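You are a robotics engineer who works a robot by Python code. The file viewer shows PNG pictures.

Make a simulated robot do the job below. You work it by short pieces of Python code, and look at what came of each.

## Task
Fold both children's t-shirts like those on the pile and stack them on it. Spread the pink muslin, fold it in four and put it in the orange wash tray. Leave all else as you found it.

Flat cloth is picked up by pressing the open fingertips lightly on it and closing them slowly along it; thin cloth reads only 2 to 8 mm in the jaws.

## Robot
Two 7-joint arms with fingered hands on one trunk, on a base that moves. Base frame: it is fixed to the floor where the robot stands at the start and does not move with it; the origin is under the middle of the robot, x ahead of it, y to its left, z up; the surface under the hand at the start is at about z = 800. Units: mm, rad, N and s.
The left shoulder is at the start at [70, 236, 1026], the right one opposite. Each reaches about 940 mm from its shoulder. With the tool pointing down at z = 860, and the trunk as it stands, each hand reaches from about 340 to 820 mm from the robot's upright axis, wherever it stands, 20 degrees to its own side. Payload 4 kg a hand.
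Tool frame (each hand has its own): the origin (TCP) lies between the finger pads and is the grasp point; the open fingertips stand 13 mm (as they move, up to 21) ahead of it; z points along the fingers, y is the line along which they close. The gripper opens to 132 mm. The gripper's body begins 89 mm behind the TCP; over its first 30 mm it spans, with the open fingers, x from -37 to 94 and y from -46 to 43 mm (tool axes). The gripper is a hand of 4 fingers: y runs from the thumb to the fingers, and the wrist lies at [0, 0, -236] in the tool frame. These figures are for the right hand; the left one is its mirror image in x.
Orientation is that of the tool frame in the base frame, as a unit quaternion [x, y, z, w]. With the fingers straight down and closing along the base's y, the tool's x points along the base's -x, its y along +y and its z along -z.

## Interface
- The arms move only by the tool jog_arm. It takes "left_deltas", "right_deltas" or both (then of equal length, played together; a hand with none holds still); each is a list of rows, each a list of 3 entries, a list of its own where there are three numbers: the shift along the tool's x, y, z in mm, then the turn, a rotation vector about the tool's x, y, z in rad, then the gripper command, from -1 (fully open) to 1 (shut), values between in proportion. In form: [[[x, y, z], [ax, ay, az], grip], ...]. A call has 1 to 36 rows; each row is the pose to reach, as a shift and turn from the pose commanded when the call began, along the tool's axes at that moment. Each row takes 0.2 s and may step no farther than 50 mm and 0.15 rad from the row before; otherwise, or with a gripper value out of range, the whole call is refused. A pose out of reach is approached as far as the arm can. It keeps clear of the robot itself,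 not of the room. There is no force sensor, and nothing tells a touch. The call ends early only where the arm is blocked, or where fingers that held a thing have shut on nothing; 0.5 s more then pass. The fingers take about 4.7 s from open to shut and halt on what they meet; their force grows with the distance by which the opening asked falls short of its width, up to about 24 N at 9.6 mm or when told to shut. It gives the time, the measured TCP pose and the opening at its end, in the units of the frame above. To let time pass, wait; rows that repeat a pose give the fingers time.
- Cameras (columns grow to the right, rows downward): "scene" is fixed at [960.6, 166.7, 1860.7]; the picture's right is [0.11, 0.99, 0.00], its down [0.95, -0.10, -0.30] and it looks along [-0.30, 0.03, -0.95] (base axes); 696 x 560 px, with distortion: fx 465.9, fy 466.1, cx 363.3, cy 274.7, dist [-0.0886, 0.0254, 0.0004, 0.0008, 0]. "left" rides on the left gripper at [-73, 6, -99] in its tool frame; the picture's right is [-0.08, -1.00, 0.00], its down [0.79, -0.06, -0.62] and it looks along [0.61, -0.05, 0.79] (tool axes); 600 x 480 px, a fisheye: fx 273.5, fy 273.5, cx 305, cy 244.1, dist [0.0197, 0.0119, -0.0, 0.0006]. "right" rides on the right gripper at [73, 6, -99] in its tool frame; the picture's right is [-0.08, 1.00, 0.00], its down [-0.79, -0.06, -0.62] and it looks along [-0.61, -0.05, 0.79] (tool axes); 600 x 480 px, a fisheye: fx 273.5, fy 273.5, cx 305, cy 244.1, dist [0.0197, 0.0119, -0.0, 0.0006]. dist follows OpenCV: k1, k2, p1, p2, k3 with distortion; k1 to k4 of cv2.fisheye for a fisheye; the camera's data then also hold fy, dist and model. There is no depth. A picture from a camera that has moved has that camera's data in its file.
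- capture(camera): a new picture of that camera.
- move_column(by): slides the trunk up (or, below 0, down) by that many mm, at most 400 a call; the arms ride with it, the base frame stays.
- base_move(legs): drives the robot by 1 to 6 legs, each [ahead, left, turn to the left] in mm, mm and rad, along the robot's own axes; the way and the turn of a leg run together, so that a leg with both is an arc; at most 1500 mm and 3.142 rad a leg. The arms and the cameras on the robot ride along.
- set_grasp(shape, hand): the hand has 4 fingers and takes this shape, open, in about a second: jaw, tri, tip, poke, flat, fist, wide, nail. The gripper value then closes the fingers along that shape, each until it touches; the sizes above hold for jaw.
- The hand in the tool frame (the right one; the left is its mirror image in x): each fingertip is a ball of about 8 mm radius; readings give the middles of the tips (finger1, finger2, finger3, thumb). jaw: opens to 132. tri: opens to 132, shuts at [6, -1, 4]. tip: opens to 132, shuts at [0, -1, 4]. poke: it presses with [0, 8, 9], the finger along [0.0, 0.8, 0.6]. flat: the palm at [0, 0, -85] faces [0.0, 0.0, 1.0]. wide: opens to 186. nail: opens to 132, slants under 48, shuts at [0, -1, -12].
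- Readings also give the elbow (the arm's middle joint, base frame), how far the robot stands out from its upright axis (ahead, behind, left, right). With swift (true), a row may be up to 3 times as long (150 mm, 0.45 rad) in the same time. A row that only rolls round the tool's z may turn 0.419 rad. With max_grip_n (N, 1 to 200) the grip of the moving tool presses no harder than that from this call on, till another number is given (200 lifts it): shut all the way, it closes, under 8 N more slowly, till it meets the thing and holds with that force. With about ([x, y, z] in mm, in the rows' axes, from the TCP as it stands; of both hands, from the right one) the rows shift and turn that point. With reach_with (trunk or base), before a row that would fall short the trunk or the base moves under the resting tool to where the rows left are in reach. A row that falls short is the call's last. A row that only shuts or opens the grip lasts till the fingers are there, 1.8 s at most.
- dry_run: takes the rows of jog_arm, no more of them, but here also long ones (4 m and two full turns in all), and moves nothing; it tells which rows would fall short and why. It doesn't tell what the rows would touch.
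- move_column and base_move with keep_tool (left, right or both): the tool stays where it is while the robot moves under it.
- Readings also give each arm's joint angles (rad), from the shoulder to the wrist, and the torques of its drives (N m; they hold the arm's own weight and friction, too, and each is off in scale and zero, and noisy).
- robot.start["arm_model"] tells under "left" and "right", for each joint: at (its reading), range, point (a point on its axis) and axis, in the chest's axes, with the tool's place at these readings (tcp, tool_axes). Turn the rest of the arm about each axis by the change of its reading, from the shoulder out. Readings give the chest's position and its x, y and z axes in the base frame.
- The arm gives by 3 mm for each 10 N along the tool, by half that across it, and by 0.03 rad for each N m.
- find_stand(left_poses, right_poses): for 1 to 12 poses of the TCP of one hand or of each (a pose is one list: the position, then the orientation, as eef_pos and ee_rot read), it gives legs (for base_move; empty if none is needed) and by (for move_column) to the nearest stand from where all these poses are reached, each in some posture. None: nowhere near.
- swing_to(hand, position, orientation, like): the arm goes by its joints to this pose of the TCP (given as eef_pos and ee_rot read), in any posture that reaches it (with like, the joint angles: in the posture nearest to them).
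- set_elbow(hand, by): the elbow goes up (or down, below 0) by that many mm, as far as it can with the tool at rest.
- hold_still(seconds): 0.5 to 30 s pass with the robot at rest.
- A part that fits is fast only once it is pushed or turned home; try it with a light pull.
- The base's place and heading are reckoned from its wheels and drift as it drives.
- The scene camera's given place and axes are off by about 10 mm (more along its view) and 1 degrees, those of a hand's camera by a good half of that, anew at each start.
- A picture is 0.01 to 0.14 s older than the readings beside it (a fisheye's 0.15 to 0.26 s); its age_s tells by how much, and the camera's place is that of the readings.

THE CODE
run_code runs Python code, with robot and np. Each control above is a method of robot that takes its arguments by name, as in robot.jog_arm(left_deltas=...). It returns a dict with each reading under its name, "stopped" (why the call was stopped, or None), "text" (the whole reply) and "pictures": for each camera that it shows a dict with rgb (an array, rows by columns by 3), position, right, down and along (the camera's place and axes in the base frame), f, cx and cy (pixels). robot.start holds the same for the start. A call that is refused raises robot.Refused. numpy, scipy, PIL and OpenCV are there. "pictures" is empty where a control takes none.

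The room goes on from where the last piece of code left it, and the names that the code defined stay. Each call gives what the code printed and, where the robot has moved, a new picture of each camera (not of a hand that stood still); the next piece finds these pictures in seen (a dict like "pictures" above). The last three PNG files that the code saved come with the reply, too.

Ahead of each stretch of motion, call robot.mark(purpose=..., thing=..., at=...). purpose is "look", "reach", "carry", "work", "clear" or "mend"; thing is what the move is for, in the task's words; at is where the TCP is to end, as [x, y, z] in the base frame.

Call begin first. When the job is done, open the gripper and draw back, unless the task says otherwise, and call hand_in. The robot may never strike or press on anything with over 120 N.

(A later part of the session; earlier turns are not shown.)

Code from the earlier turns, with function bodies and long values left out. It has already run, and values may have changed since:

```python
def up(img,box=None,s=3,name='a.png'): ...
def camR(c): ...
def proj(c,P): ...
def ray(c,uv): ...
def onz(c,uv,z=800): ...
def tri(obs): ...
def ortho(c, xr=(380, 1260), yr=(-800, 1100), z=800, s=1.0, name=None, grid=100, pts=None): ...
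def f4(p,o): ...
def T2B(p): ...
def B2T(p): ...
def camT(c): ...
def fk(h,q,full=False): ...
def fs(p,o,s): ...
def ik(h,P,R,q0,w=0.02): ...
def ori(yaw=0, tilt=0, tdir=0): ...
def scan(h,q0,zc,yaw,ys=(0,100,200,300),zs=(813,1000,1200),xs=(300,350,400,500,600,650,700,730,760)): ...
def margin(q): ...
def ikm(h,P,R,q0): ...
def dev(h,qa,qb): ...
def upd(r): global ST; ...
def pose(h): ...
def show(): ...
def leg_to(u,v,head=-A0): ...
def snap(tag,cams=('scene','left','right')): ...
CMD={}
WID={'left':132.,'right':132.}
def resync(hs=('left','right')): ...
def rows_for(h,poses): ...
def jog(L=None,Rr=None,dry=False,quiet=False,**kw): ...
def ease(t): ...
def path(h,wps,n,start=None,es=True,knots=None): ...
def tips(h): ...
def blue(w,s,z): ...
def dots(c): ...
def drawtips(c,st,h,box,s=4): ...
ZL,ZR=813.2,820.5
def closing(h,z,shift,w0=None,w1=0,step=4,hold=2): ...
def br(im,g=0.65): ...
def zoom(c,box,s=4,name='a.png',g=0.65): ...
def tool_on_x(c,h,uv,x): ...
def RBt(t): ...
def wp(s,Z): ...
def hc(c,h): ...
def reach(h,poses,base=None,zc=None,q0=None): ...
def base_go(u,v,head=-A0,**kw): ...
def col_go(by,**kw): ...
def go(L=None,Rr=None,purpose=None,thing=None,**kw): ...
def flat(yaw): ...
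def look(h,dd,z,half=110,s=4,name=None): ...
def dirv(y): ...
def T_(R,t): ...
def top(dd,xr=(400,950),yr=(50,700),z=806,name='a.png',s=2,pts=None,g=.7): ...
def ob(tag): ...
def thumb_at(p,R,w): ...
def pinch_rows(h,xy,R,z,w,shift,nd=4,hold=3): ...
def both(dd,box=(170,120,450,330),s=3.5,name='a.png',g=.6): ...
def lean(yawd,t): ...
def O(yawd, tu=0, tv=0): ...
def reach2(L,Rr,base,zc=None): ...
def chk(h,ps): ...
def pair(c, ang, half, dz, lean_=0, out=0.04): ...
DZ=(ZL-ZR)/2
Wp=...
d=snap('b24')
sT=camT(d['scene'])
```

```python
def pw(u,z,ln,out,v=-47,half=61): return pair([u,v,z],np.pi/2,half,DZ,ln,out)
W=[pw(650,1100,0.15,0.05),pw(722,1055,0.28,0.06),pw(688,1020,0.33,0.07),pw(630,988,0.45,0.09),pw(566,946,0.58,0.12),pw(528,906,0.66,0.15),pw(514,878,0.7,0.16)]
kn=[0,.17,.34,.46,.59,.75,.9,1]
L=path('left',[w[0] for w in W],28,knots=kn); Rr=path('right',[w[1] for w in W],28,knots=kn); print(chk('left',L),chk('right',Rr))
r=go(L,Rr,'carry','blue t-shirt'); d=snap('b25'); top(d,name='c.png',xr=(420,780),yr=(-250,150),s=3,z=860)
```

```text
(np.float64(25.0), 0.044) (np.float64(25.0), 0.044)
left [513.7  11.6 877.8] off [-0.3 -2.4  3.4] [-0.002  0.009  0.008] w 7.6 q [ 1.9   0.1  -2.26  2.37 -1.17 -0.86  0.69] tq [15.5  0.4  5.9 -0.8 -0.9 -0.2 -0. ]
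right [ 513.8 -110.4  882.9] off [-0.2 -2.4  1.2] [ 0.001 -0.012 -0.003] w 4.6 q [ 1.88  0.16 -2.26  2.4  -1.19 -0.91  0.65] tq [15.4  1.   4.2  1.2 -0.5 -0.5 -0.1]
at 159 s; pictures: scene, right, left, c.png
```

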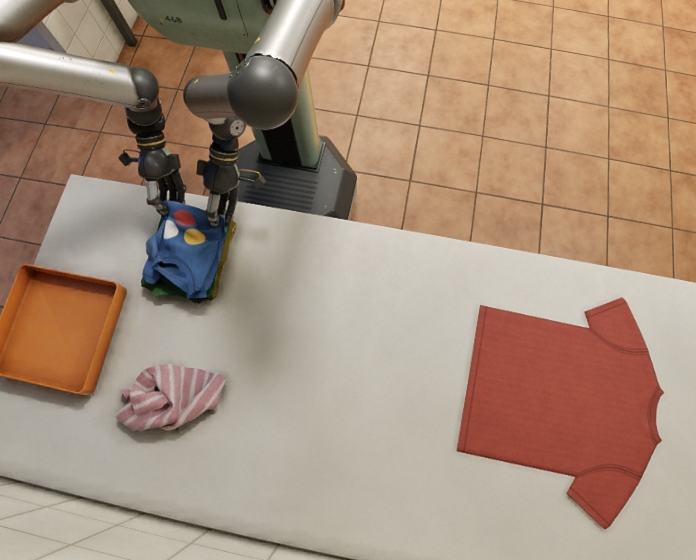

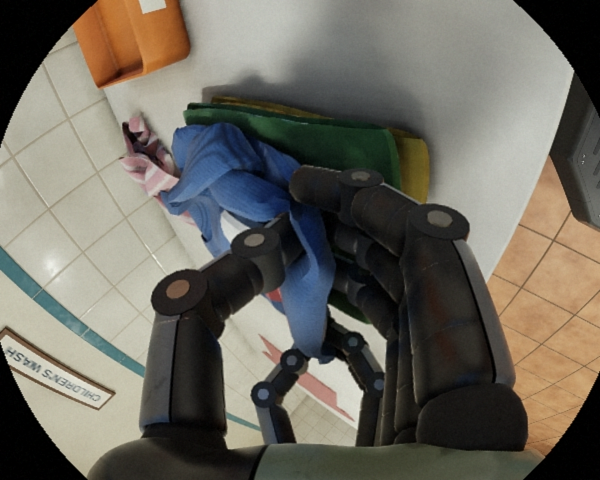

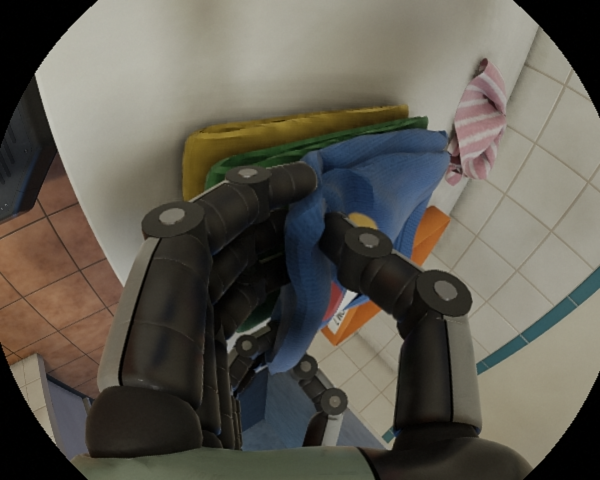

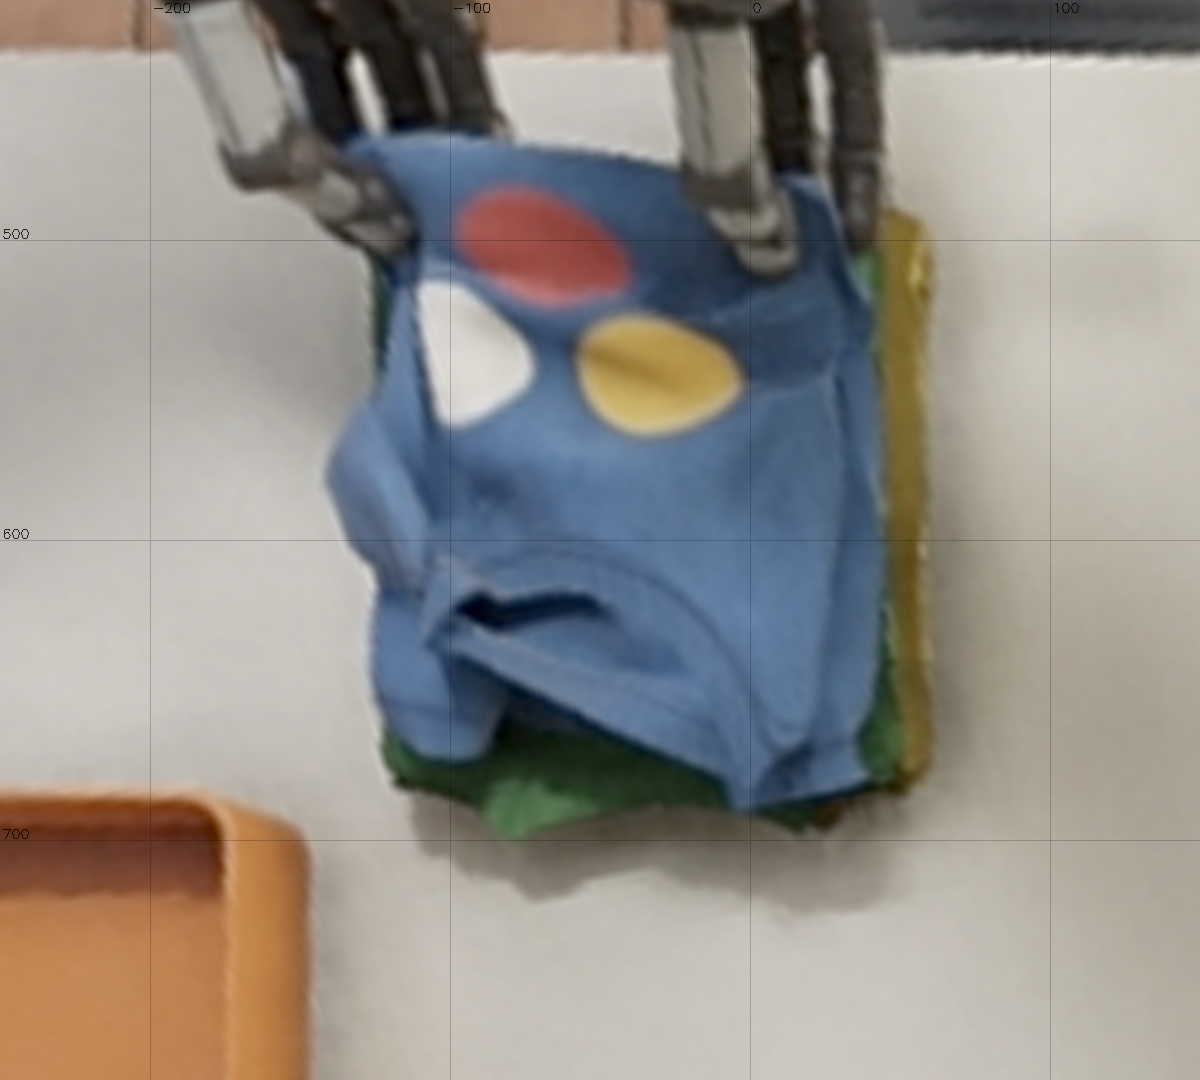

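```python
def ww(p,w): return [(a[0],a[1],w) for a in p]
W=[ww(pw(514,884,0.7,0.16),34),ww(pw(484,886,0.52,0.16),42),ww(pw(468,905,0.35,0.14),42),ww(pw(475,965,0.15,0.1,half=70),42)]
kn=[0,.4,.63,.8,1]
L=path('left',[w[0] for w in W],17,knots=kn,es=False); Rr=path('right',[w[1] for w in W],17,knots=kn,es=False)
r=go(L,Rr,'clear','blue t-shirt'); d=snap('b26'); top(d,name='c.png',xr=(420,780),yr=(-250,150),s=3,z=860)
zoom(d['left'],(280,60,540,300),4,'a.png',0.6); zoom(d['right'],(60,60,340,300),4,'b.png',0.6)
```

```text
left [474.9  20.7 964.6] off [-0.1 -2.3  3.2] [-0.005  0.008  0.009] w 40.3 q [ 2.14  0.44 -2.01  2.3  -1.04  0.1   0.27] tq [14.5 -0.8  8.2 -3.4  0.2 -0.1 -0. ]
right [ 472.6 -119.6  969.4] off [-2.4 -2.6  0.8] [-0.    -0.014 -0.002] w 40.6 q [ 2.14  0.48 -1.99  2.33 -1.07  0.09  0.25] tq [14.8 -1.   6.5 -2.2  0.2 -0.1 -0. ]
at 167 s; pictures: scene, right, left, c.png, a.png, b.png
```

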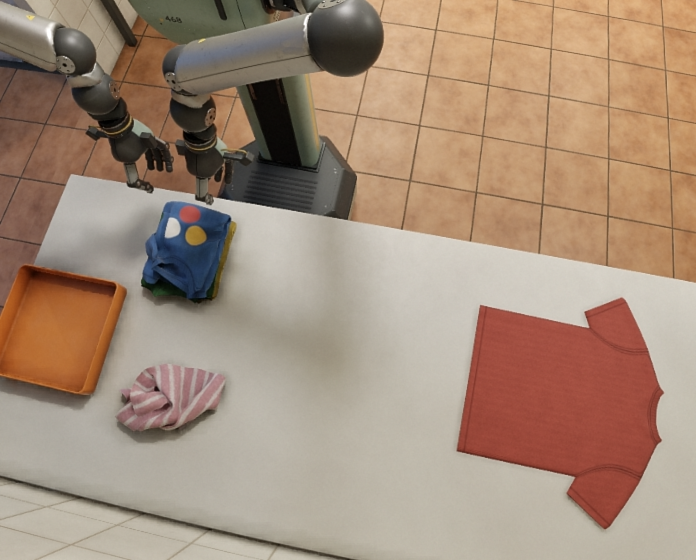

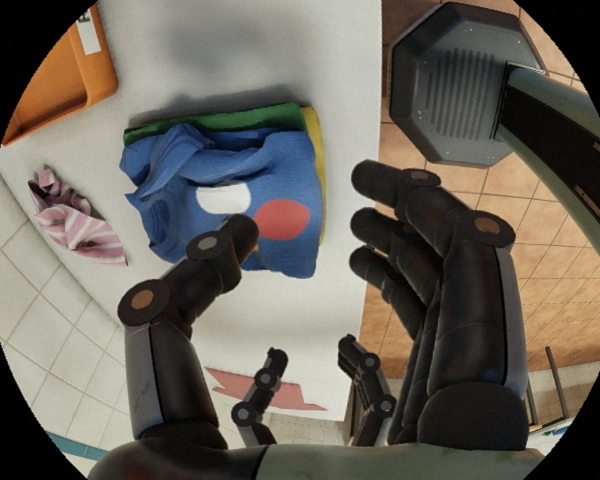

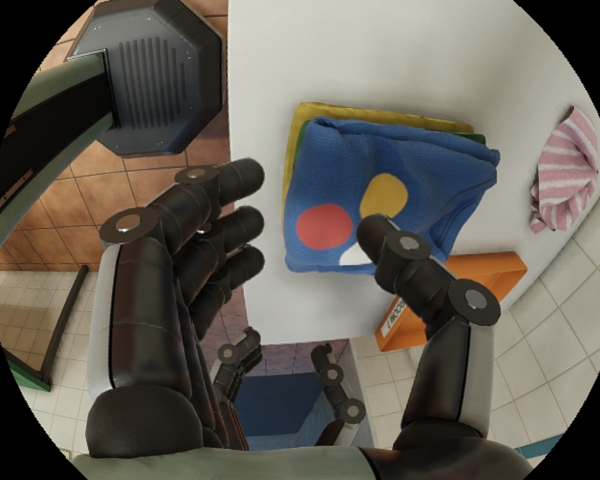

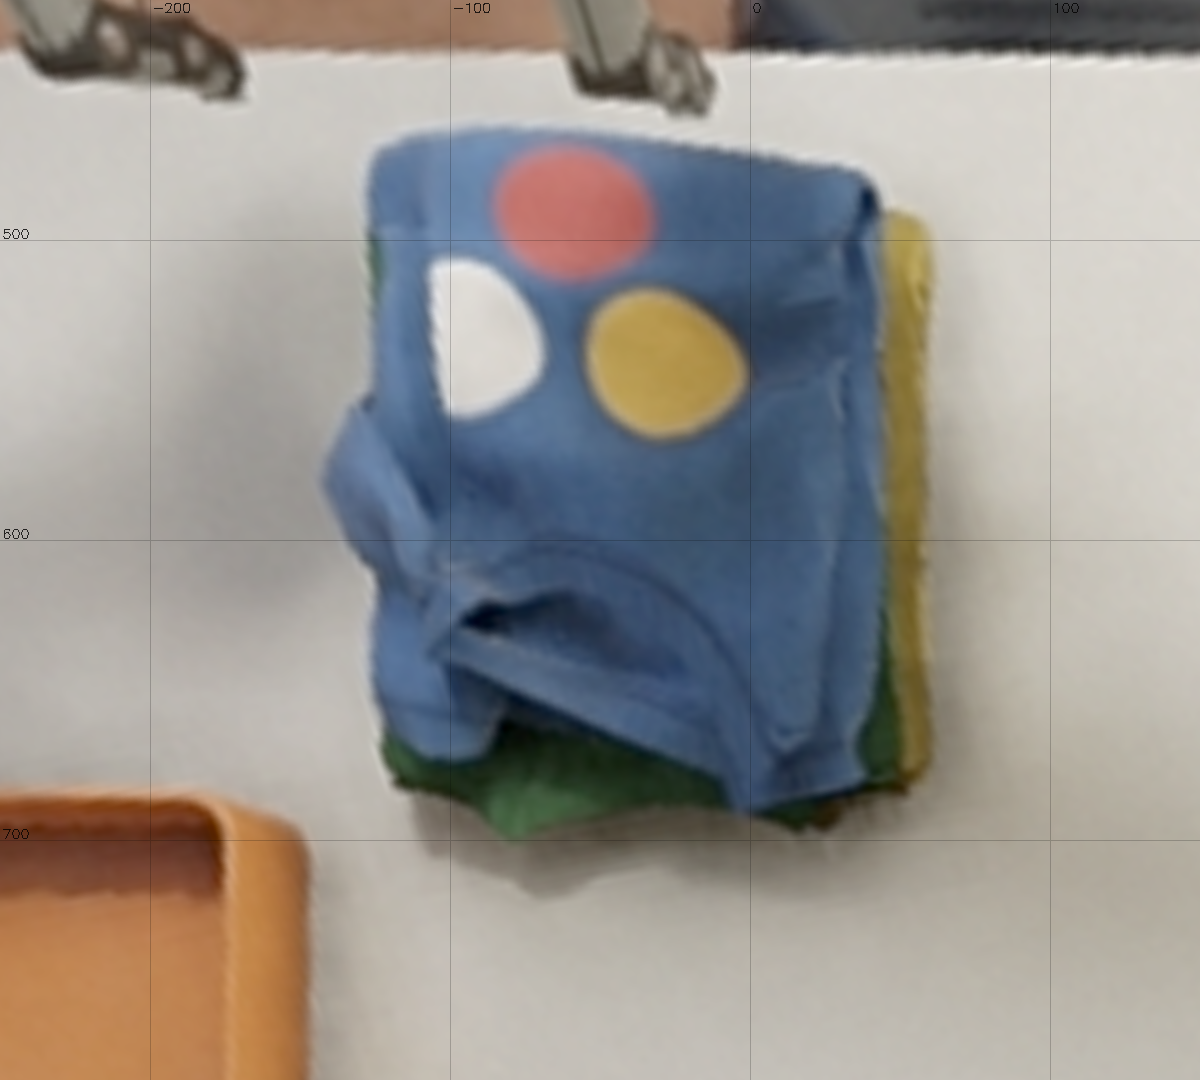

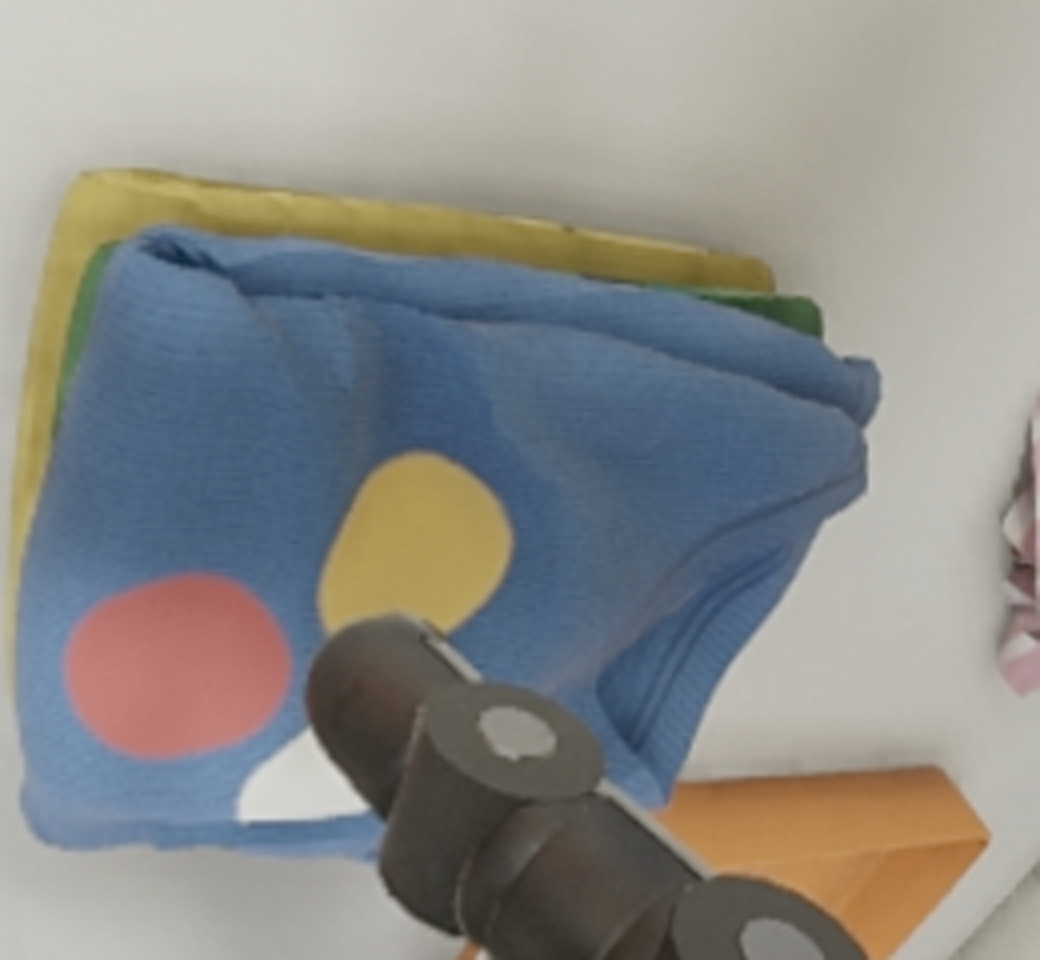

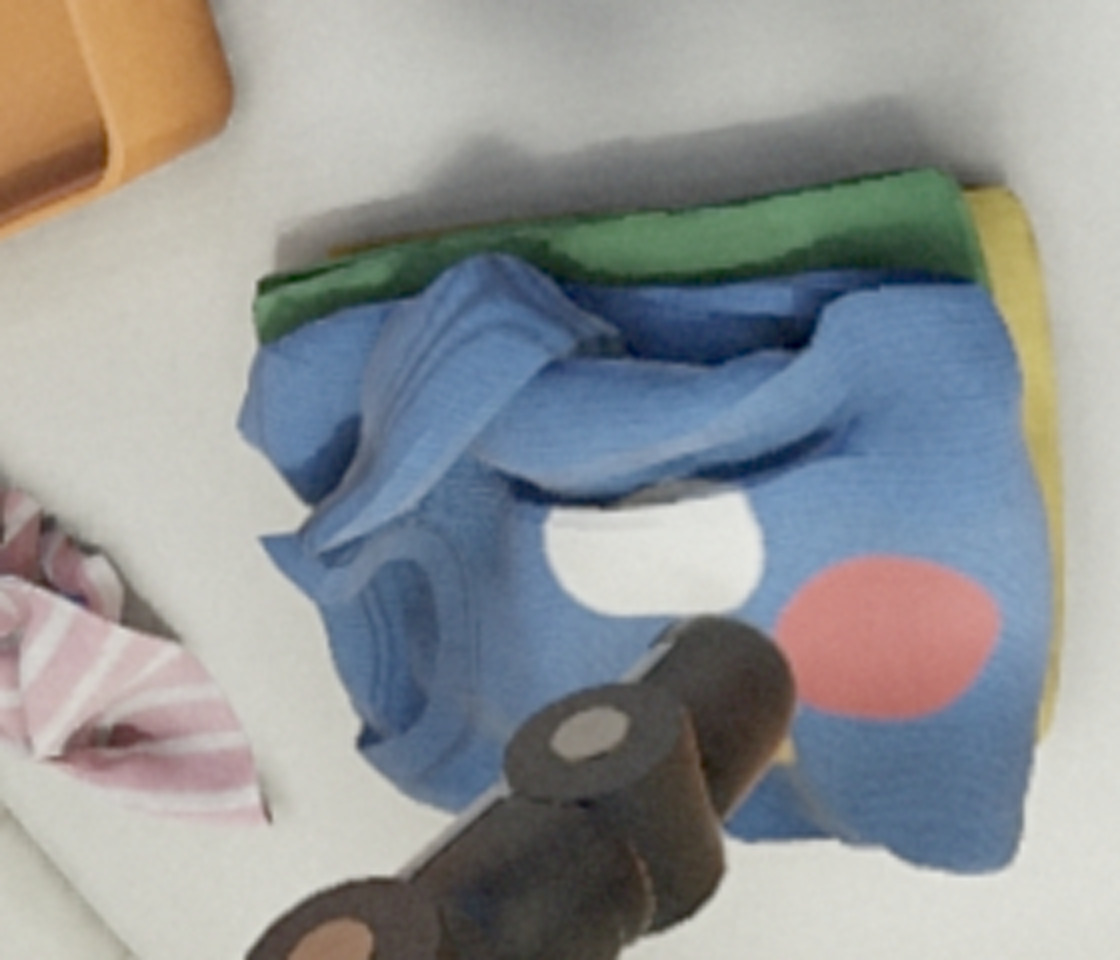

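```python
sT=camT(d['scene']); rT=hc(d['right'],'right'); lT=hc(d['left'],'left')
def o2px(px,py,xr=420,yr=-250,s=3,z=860): return proj(sT,[xr+py/s,yr+px/s,z])[0]
def zr(p): return fs(p,(60,60),4)
def zl(p): return fs(p,(280,60),4)
print('neck tip',tri([(sT,o2px(425,655)),(rT,zr((262,538)))]), tri([(lT,zl((668,805))),(rT,zr((262,538)))]))
print('shoulder lump',tri([(sT,o2px(324,470)),(rT,zr((490,255)))]))
print('far neck tip',tri([(sT,o2px(745,812)),(lT,zl((866,480)))]))
print('red dot',tri([(sT,o2px(574,213)),(rT,zr((888,637))),(lT,zl((178,665)))]))
print('yellow',tri([(sT,o2px(665,362)),(lT,zl((417,548)))]))
print('white',tri([(sT,o2px(484,338)),(rT,zr((655,555)))]))
print('hem corner',tri([(sT,o2px(440,757)),(rT,zr((238,425)))]))
```

```text
neck tip (array([650.90059116, -93.29608673, 898.8132825 ]), [6.5, 6.5]) (array([660.95676319, -94.11987022, 891.57231099]), [3.3, 3.3])
shoulder lump (array([ 582.71163919, -141.2654641 ,  869.85419495]), [5.6, 5.6])
far neck tip (array([692.25468504,   3.24880596, 867.66054326]), [1.5, 1.5])
red dot (array([507.05590441, -49.85374731, 880.49939388]), [8.0, 7.0, 2.4])
yellow (array([550.96369522, -12.86982149, 888.69449362]), [2.1, 2.1])
white (array([549.40841719, -78.20461087, 890.52924555]), [8.3, 8.3])
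hem corner (array([ 677.79648764, -107.33673145,  867.27102851]), [8.3, 8.3])
at 167 s; pictures: none, as the robot has not moved
```

```python
Rs=O(180,0.1,-0.05)
Rr=path('right',[([555,-110,935],O(180,0,-.08),16),([585,-107,890],Rs,12),([640,-106,882],Rs,12),([690,-104,876],Rs,12),([712,-104,905],Rs,12),([690,-104,975],O(180,0,-.05),12)],26,knots=[0,.22,.36,.56,.76,.86,1],es=False)
r=go(None,Rr,'mend','blue t-shirt'); d=snap('b27'); top(d,name='c.png',xr=(420,780),yr=(-250,150),s=3,z=860)
zoom(d['left'],(280,60,540,300),4,'a.png',0.6); zoom(d['right'],(250,60,560,320),3,'b.png',0.6)
```

```text
right [ 688.5 -106.5  977.8] off [-1.5 -2.5  2.8] [-0.002 -0.009  0.001] w 13.2 q [ 1.97  0.16 -2.08  1.26 -1.21  0.52 -0.47] tq [22.5  0.5  6.3 -4.  -0.   0.2 -0.1]
at 173 s; pictures: scene, right, c.png, a.png, b.png
```

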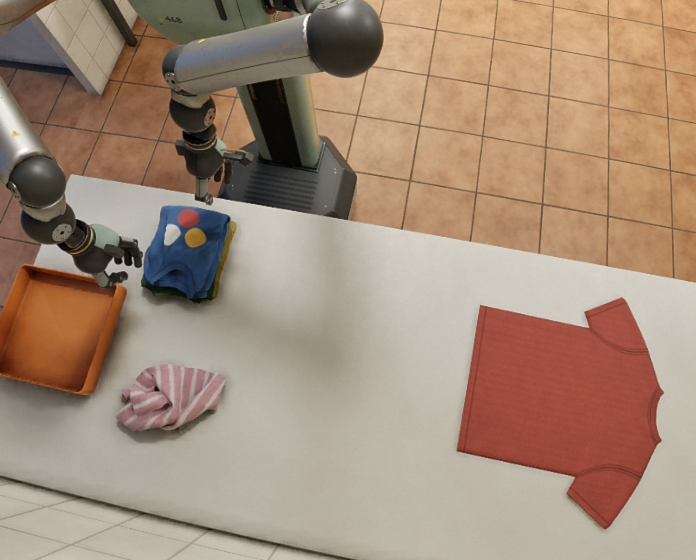

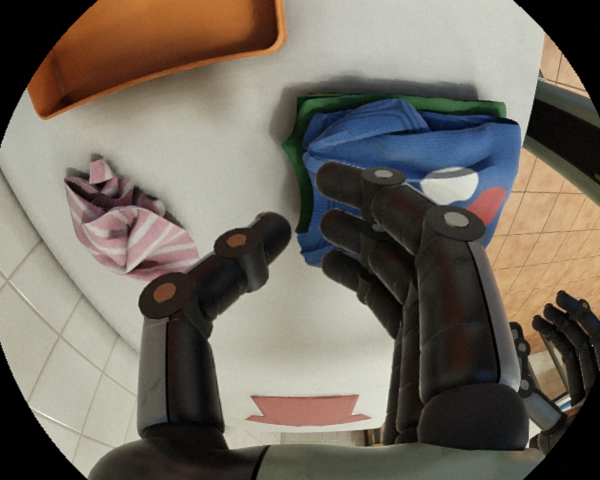

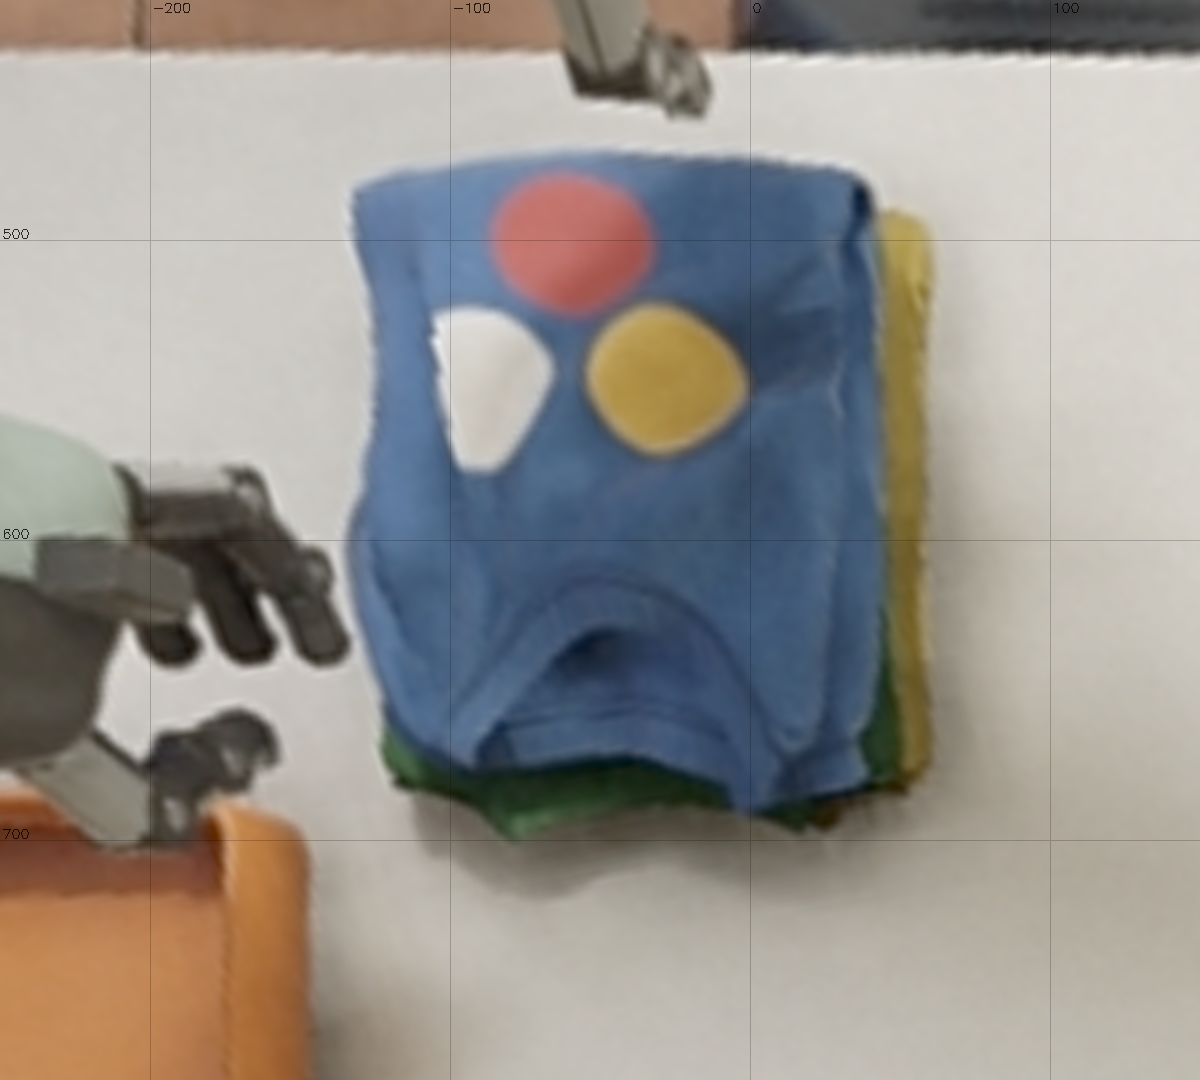

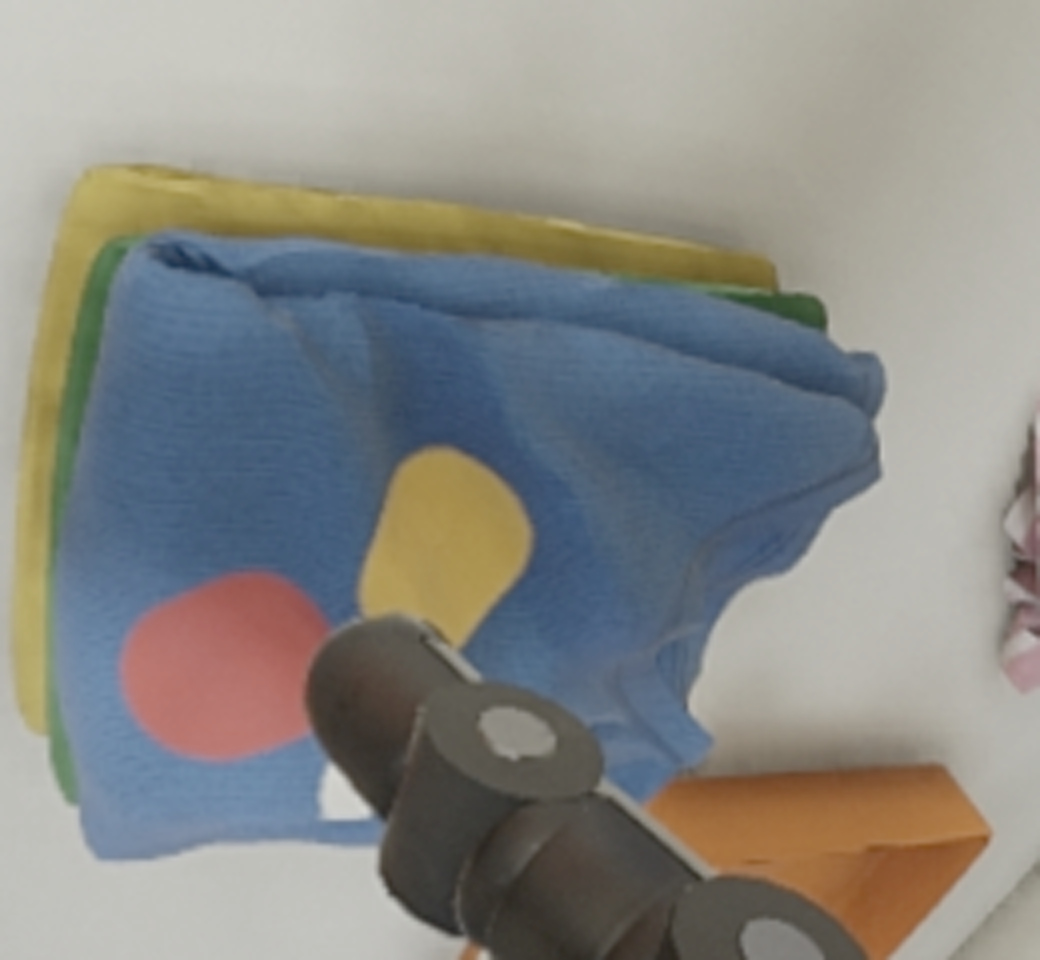

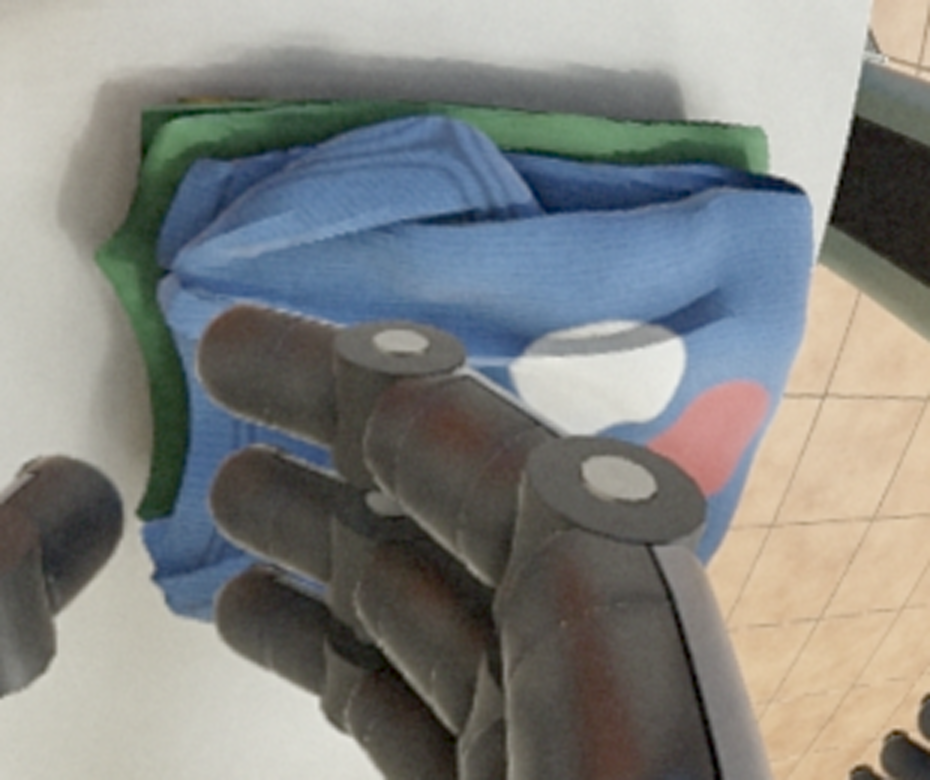

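```python
print('table end',onz(hc(d['right'],'right'),[(300,431),(240,430)],806).round(0))
robot.mark(purpose='reach',thing='red t-shirt',at=T2B([600,680,ZR]).round(0).tolist())
base_go(150,805); d=snap('r0')
for h in('left','right'): print(h,CMD[h][0].round(0))
ortho(hc(d['left'],'left'),xr=(420,1100),yr=(550,1200),z=ZL-13,s=1.5,name='a.png',grid=50)
ortho(hc(d['right'],'right'),xr=(420,1100),yr=(550,1200),z=ZR-13,s=1.5,name='b.png',grid=50)
```

```text
table end [[ 820. 1282.  806.]
 [1144. 1328.  806.]]
base [150.8 798.9   0. ] -0.006
left [561. 865. 961.]
right [776. 738. 976.]
at 177 s; pictures: scene, right, left, a.png, b.png
```

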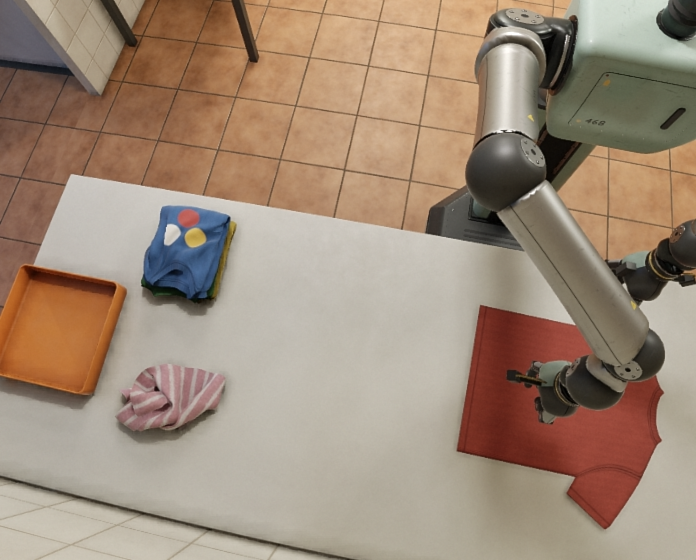

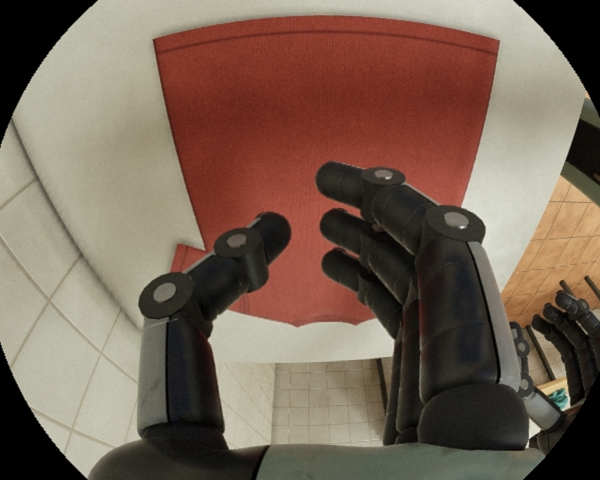

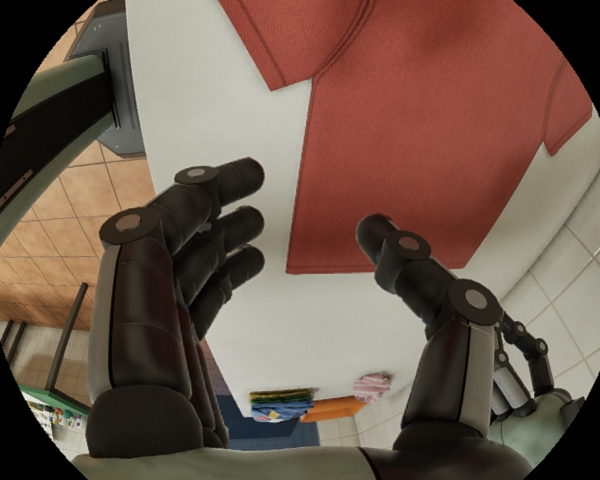

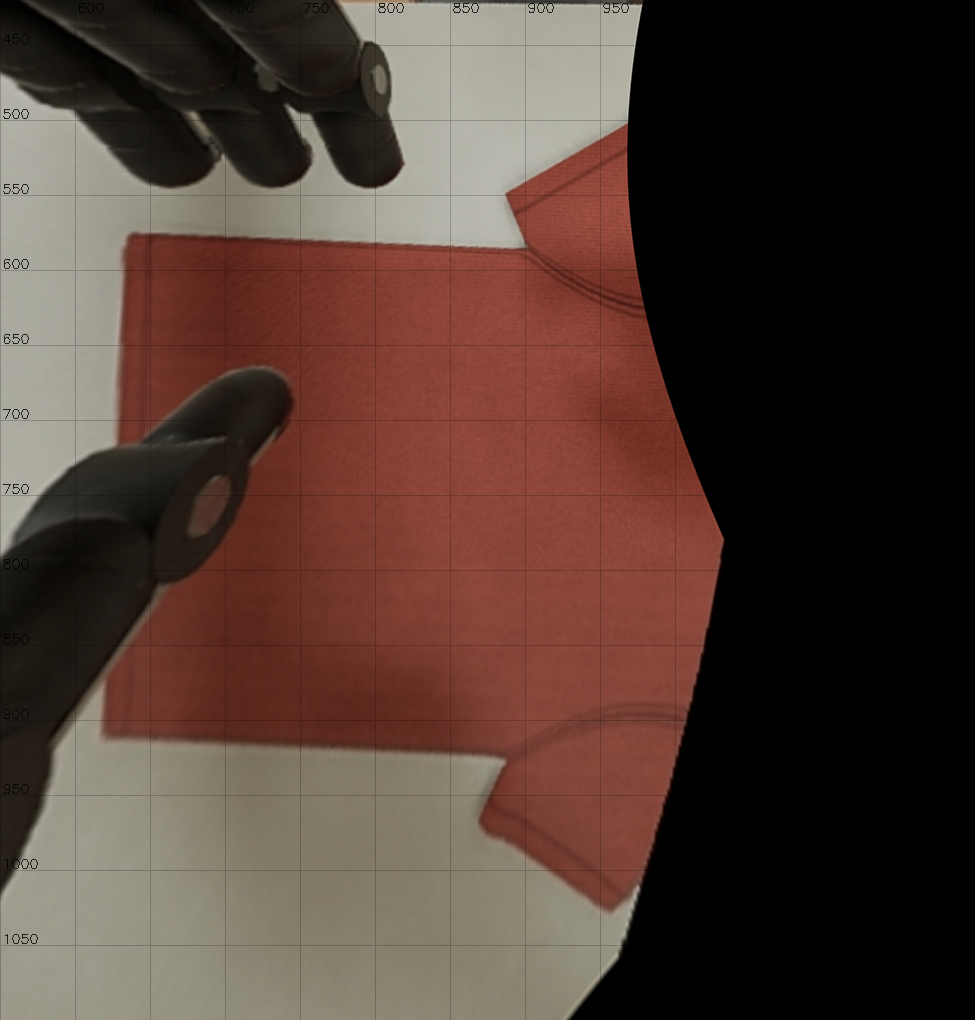

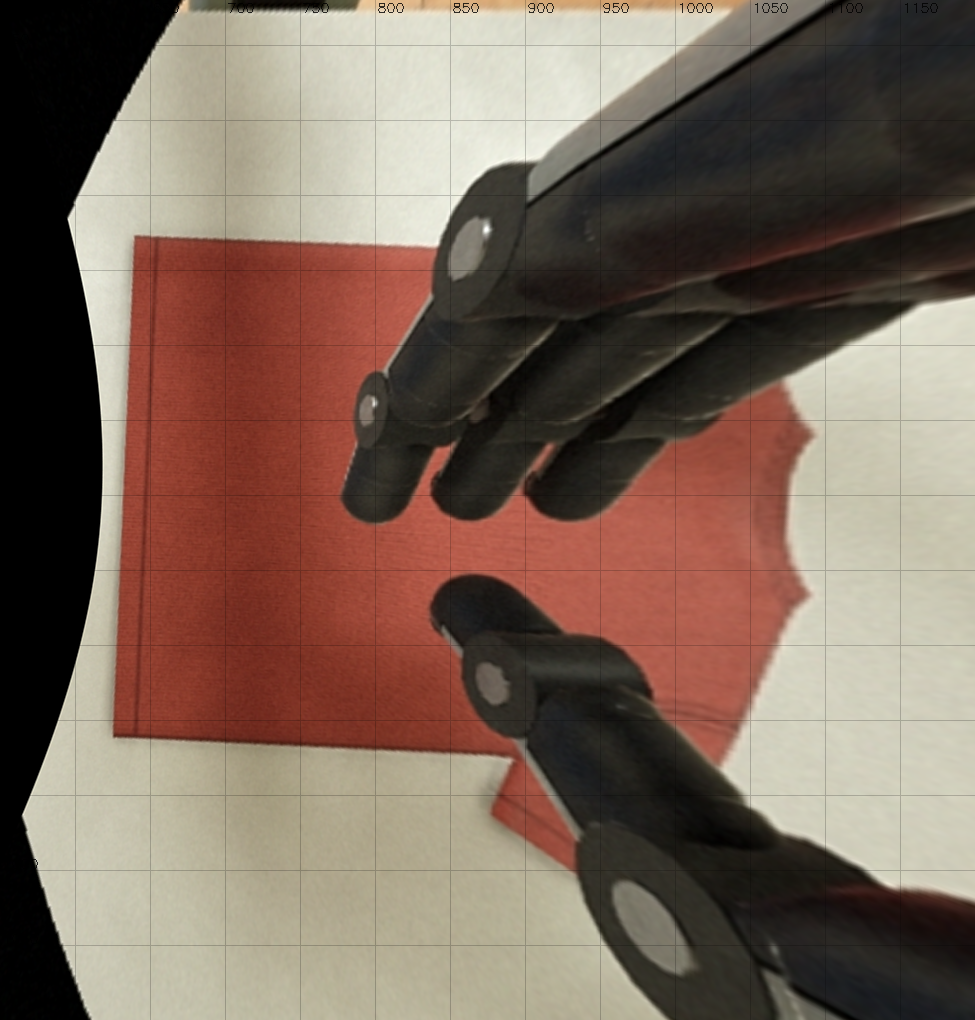

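```python
print('table end',onz(hc(d['right'],'right'),[(225,362),(300,362),(388,357)],806).round(0))
HR=np.array([744,632.]); aR=-0.04; esR=np.array([-np.sin(aR),np.cos(aR)]); ewR=np.array([np.cos(aR),np.sin(aR)])
def red(w,s,z): return np.r_[HR+ewR*w+esR*s,z]
yR=np.radians(223); yL=np.radians(163); RR=flat(yR); RL=flat(yL)
cR=np.array([577,639.]); cL=np.array([497,978.])
pR=cR-dirv(yR)*31; pL=cL-dirv(yL)*32; print(pR,pL)
L=path('left',[([535,950,ZL+80],flat(np.radians(167)),32),([*pL,ZL+18],RL,32)],14)
Rr=path('right',[([630,675,ZR+80],flat(np.radians(212)),30),([*pR,ZR+18],RR,32)],14)
r=go(L,Rr,'reach','red t-shirt'); d=snap('r1')
look('left',d,ZL-13,name='a.png',half=80,s=5); look('right',d,ZR-13,name='b.png',half=80,s=5)
```

```text
table end [[1008. 1255.  806.]
 [ 824. 1248.  806.]
 [ 620. 1250.  806.]]
[599.67196475 660.14194916] [527.60175219 968.64410545]
left [525.9 965.9 834.1] off [-1.7 -2.8  2.9] [-0.004  0.009  0.013] w 31.4 q [ 1.85  0.61 -2.2   2.26 -1.06 -0.08 -0.3 ] tq [14.9 -2.2  7.8 -1.3  0.1  0.1 -0.2]
right [599.6 657.7 839.6] off [-0.1 -2.5  1.1] [-0.003 -0.005  0.003] w 29.7 q [ 1.88  0.46 -2.22  2.01 -1.02  0.05 -0.85] tq [18.  -1.2  7.4 -0.2 -0.1  0.   0. ]
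at 180 s; pictures: scene, right, left, a.png, b.png
```

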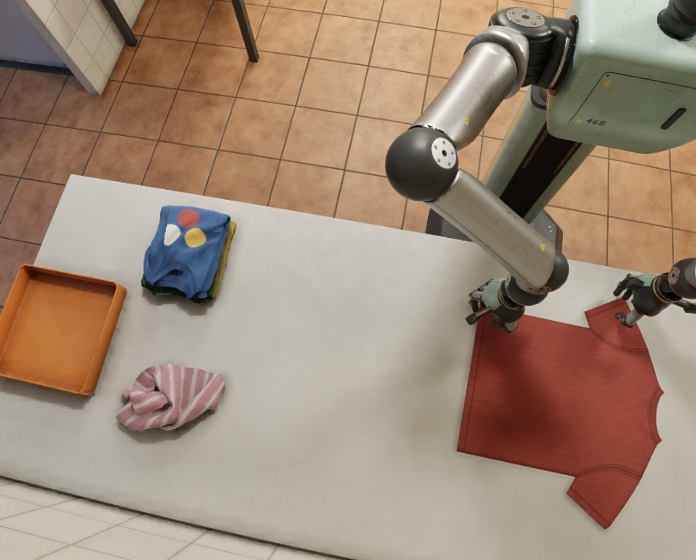

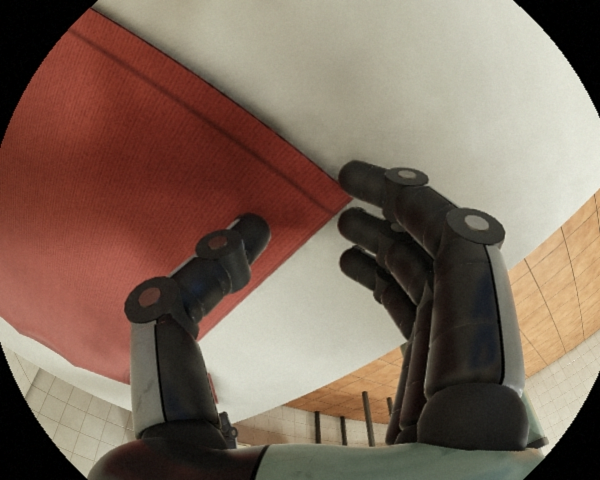

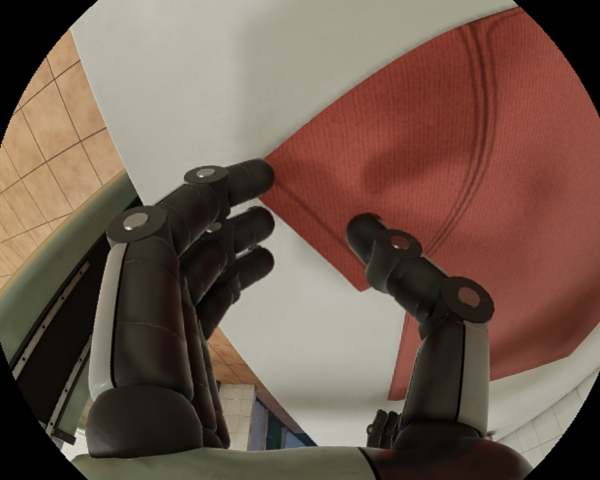

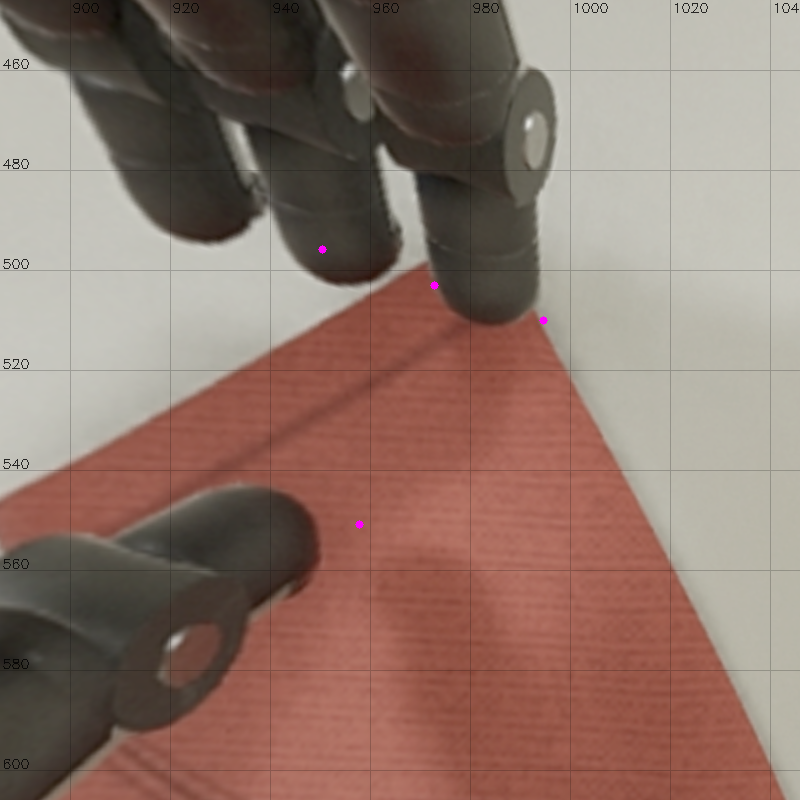

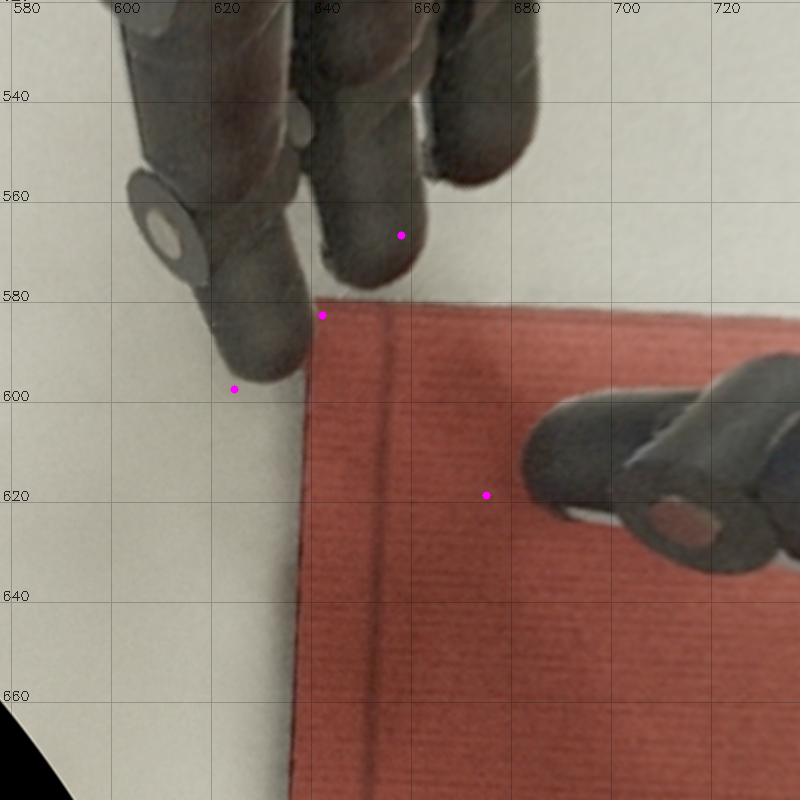

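```python
def zoff(h): return B2T(pose(h)[0])[2]-CMD[h][0][2]
def touch(T,nd=4,press=2.0):
    """T: hand -> (u,v,R,w,z_contact). Lower to a light press; go on if a hand has not touched."""
    o={h:zoff(h) for h in T}; ps={h:path(h,[([t[0],t[1],t[4]-o[h]-press],t[2],t[3])],nd) for h,t in T.items()}
    go(ps.get('left'),ps.get('right'))
    for k in range(3):
        pr={h:zoff(h)-o[h] for h in T}; print('press',{h:round(p,1) for h,p in pr.items()})
        need={h:press-p for h,p in pr.items() if p<0.9 or p>4.5}
        if not need: break
        ps={h:[(CMD[h][0]-[0,0,dz+(0.8 if dz>1.6 else 0)],CMD[h][1],WID[h])]*2 for h,dz in need.items()}
        go(ps.get('left'),ps.get('right'))
def shut(shifts):
    ps={}
    for h,s in shifts.items():
        y=CMD[h][1][:2,1]; ps[h]=closing(h,CMD[h][0][2],y/np.linalg.norm(y)*s,hold=3)
    n=max(len(p) for p in ps.values())
    for h in ps: ps[h]+= [ps[h][-1]]*(n-len(ps[h]))
    go(ps.get('left'),ps.get('right'))
    for h in ps: print(h,tips(h).tolist())
touch({'left':(pL[0]+1,pL[1]+5,RL,32,ZL),'right':(pR[0]+3,pR[1]+3,RR,32,ZR)})
shut({'left':-13,'right':-13}); d=snap('r2'); both(d)
```

```text
left [526.6 970.5 813.6] off [-2.  -3.2  5.3] [-0.007  0.006  0.013] w 31.4 q [ 1.76  0.63 -2.17  2.22 -1.08 -0.14 -0.35] tq [13.7 -0.9  6.9 -0.5 -0.3  0.3 -0.1]
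right [602.  661.2 819.6] off [-0.7 -1.9  2.2] [-0.003 -0.005  0.   ] w 30.4 q [ 1.84  0.44 -2.23  1.97 -1.    0.02 -0.87] tq [17.2 -0.6  6.5  0.   0.1  0.1  0. ]
press {'left': np.float64(2.4), 'right': np.float64(1.1)}
left [539.4 967.1 812.7] off [-1.6 -2.7  4.4] [-0.004  0.009  0.013] w 4.0 q [ 1.76  0.61 -2.16  2.18 -1.08 -0.12 -0.37] tq [15.2 -1.6  8.  -0.4  0.   0.1 -0.1]
right [611.7 669.5 819.8] off [-0.5 -2.5  2.4] [-0.001 -0.011  0.   ] w 5.3 q [ 1.83  0.41 -2.22  1.94 -1.    0.03 -0.87] tq [18.  -1.1  6.7 -0.6  0.1  0.  -0. ]
left [[-23.2, 3.8, 2.3], [0.5, 12.1, 5.6], [23.2, 1.3, 3.2], [0.5, -5.5, -0.4]]
right [[23.7, 3.7, 2.4], [-0.2, 11.2, 5.0], [-23.1, 4.8, 1.9], [-0.3, -4.4, 0.0]]
at 184 s; pictures: scene, right, left, a.png
```

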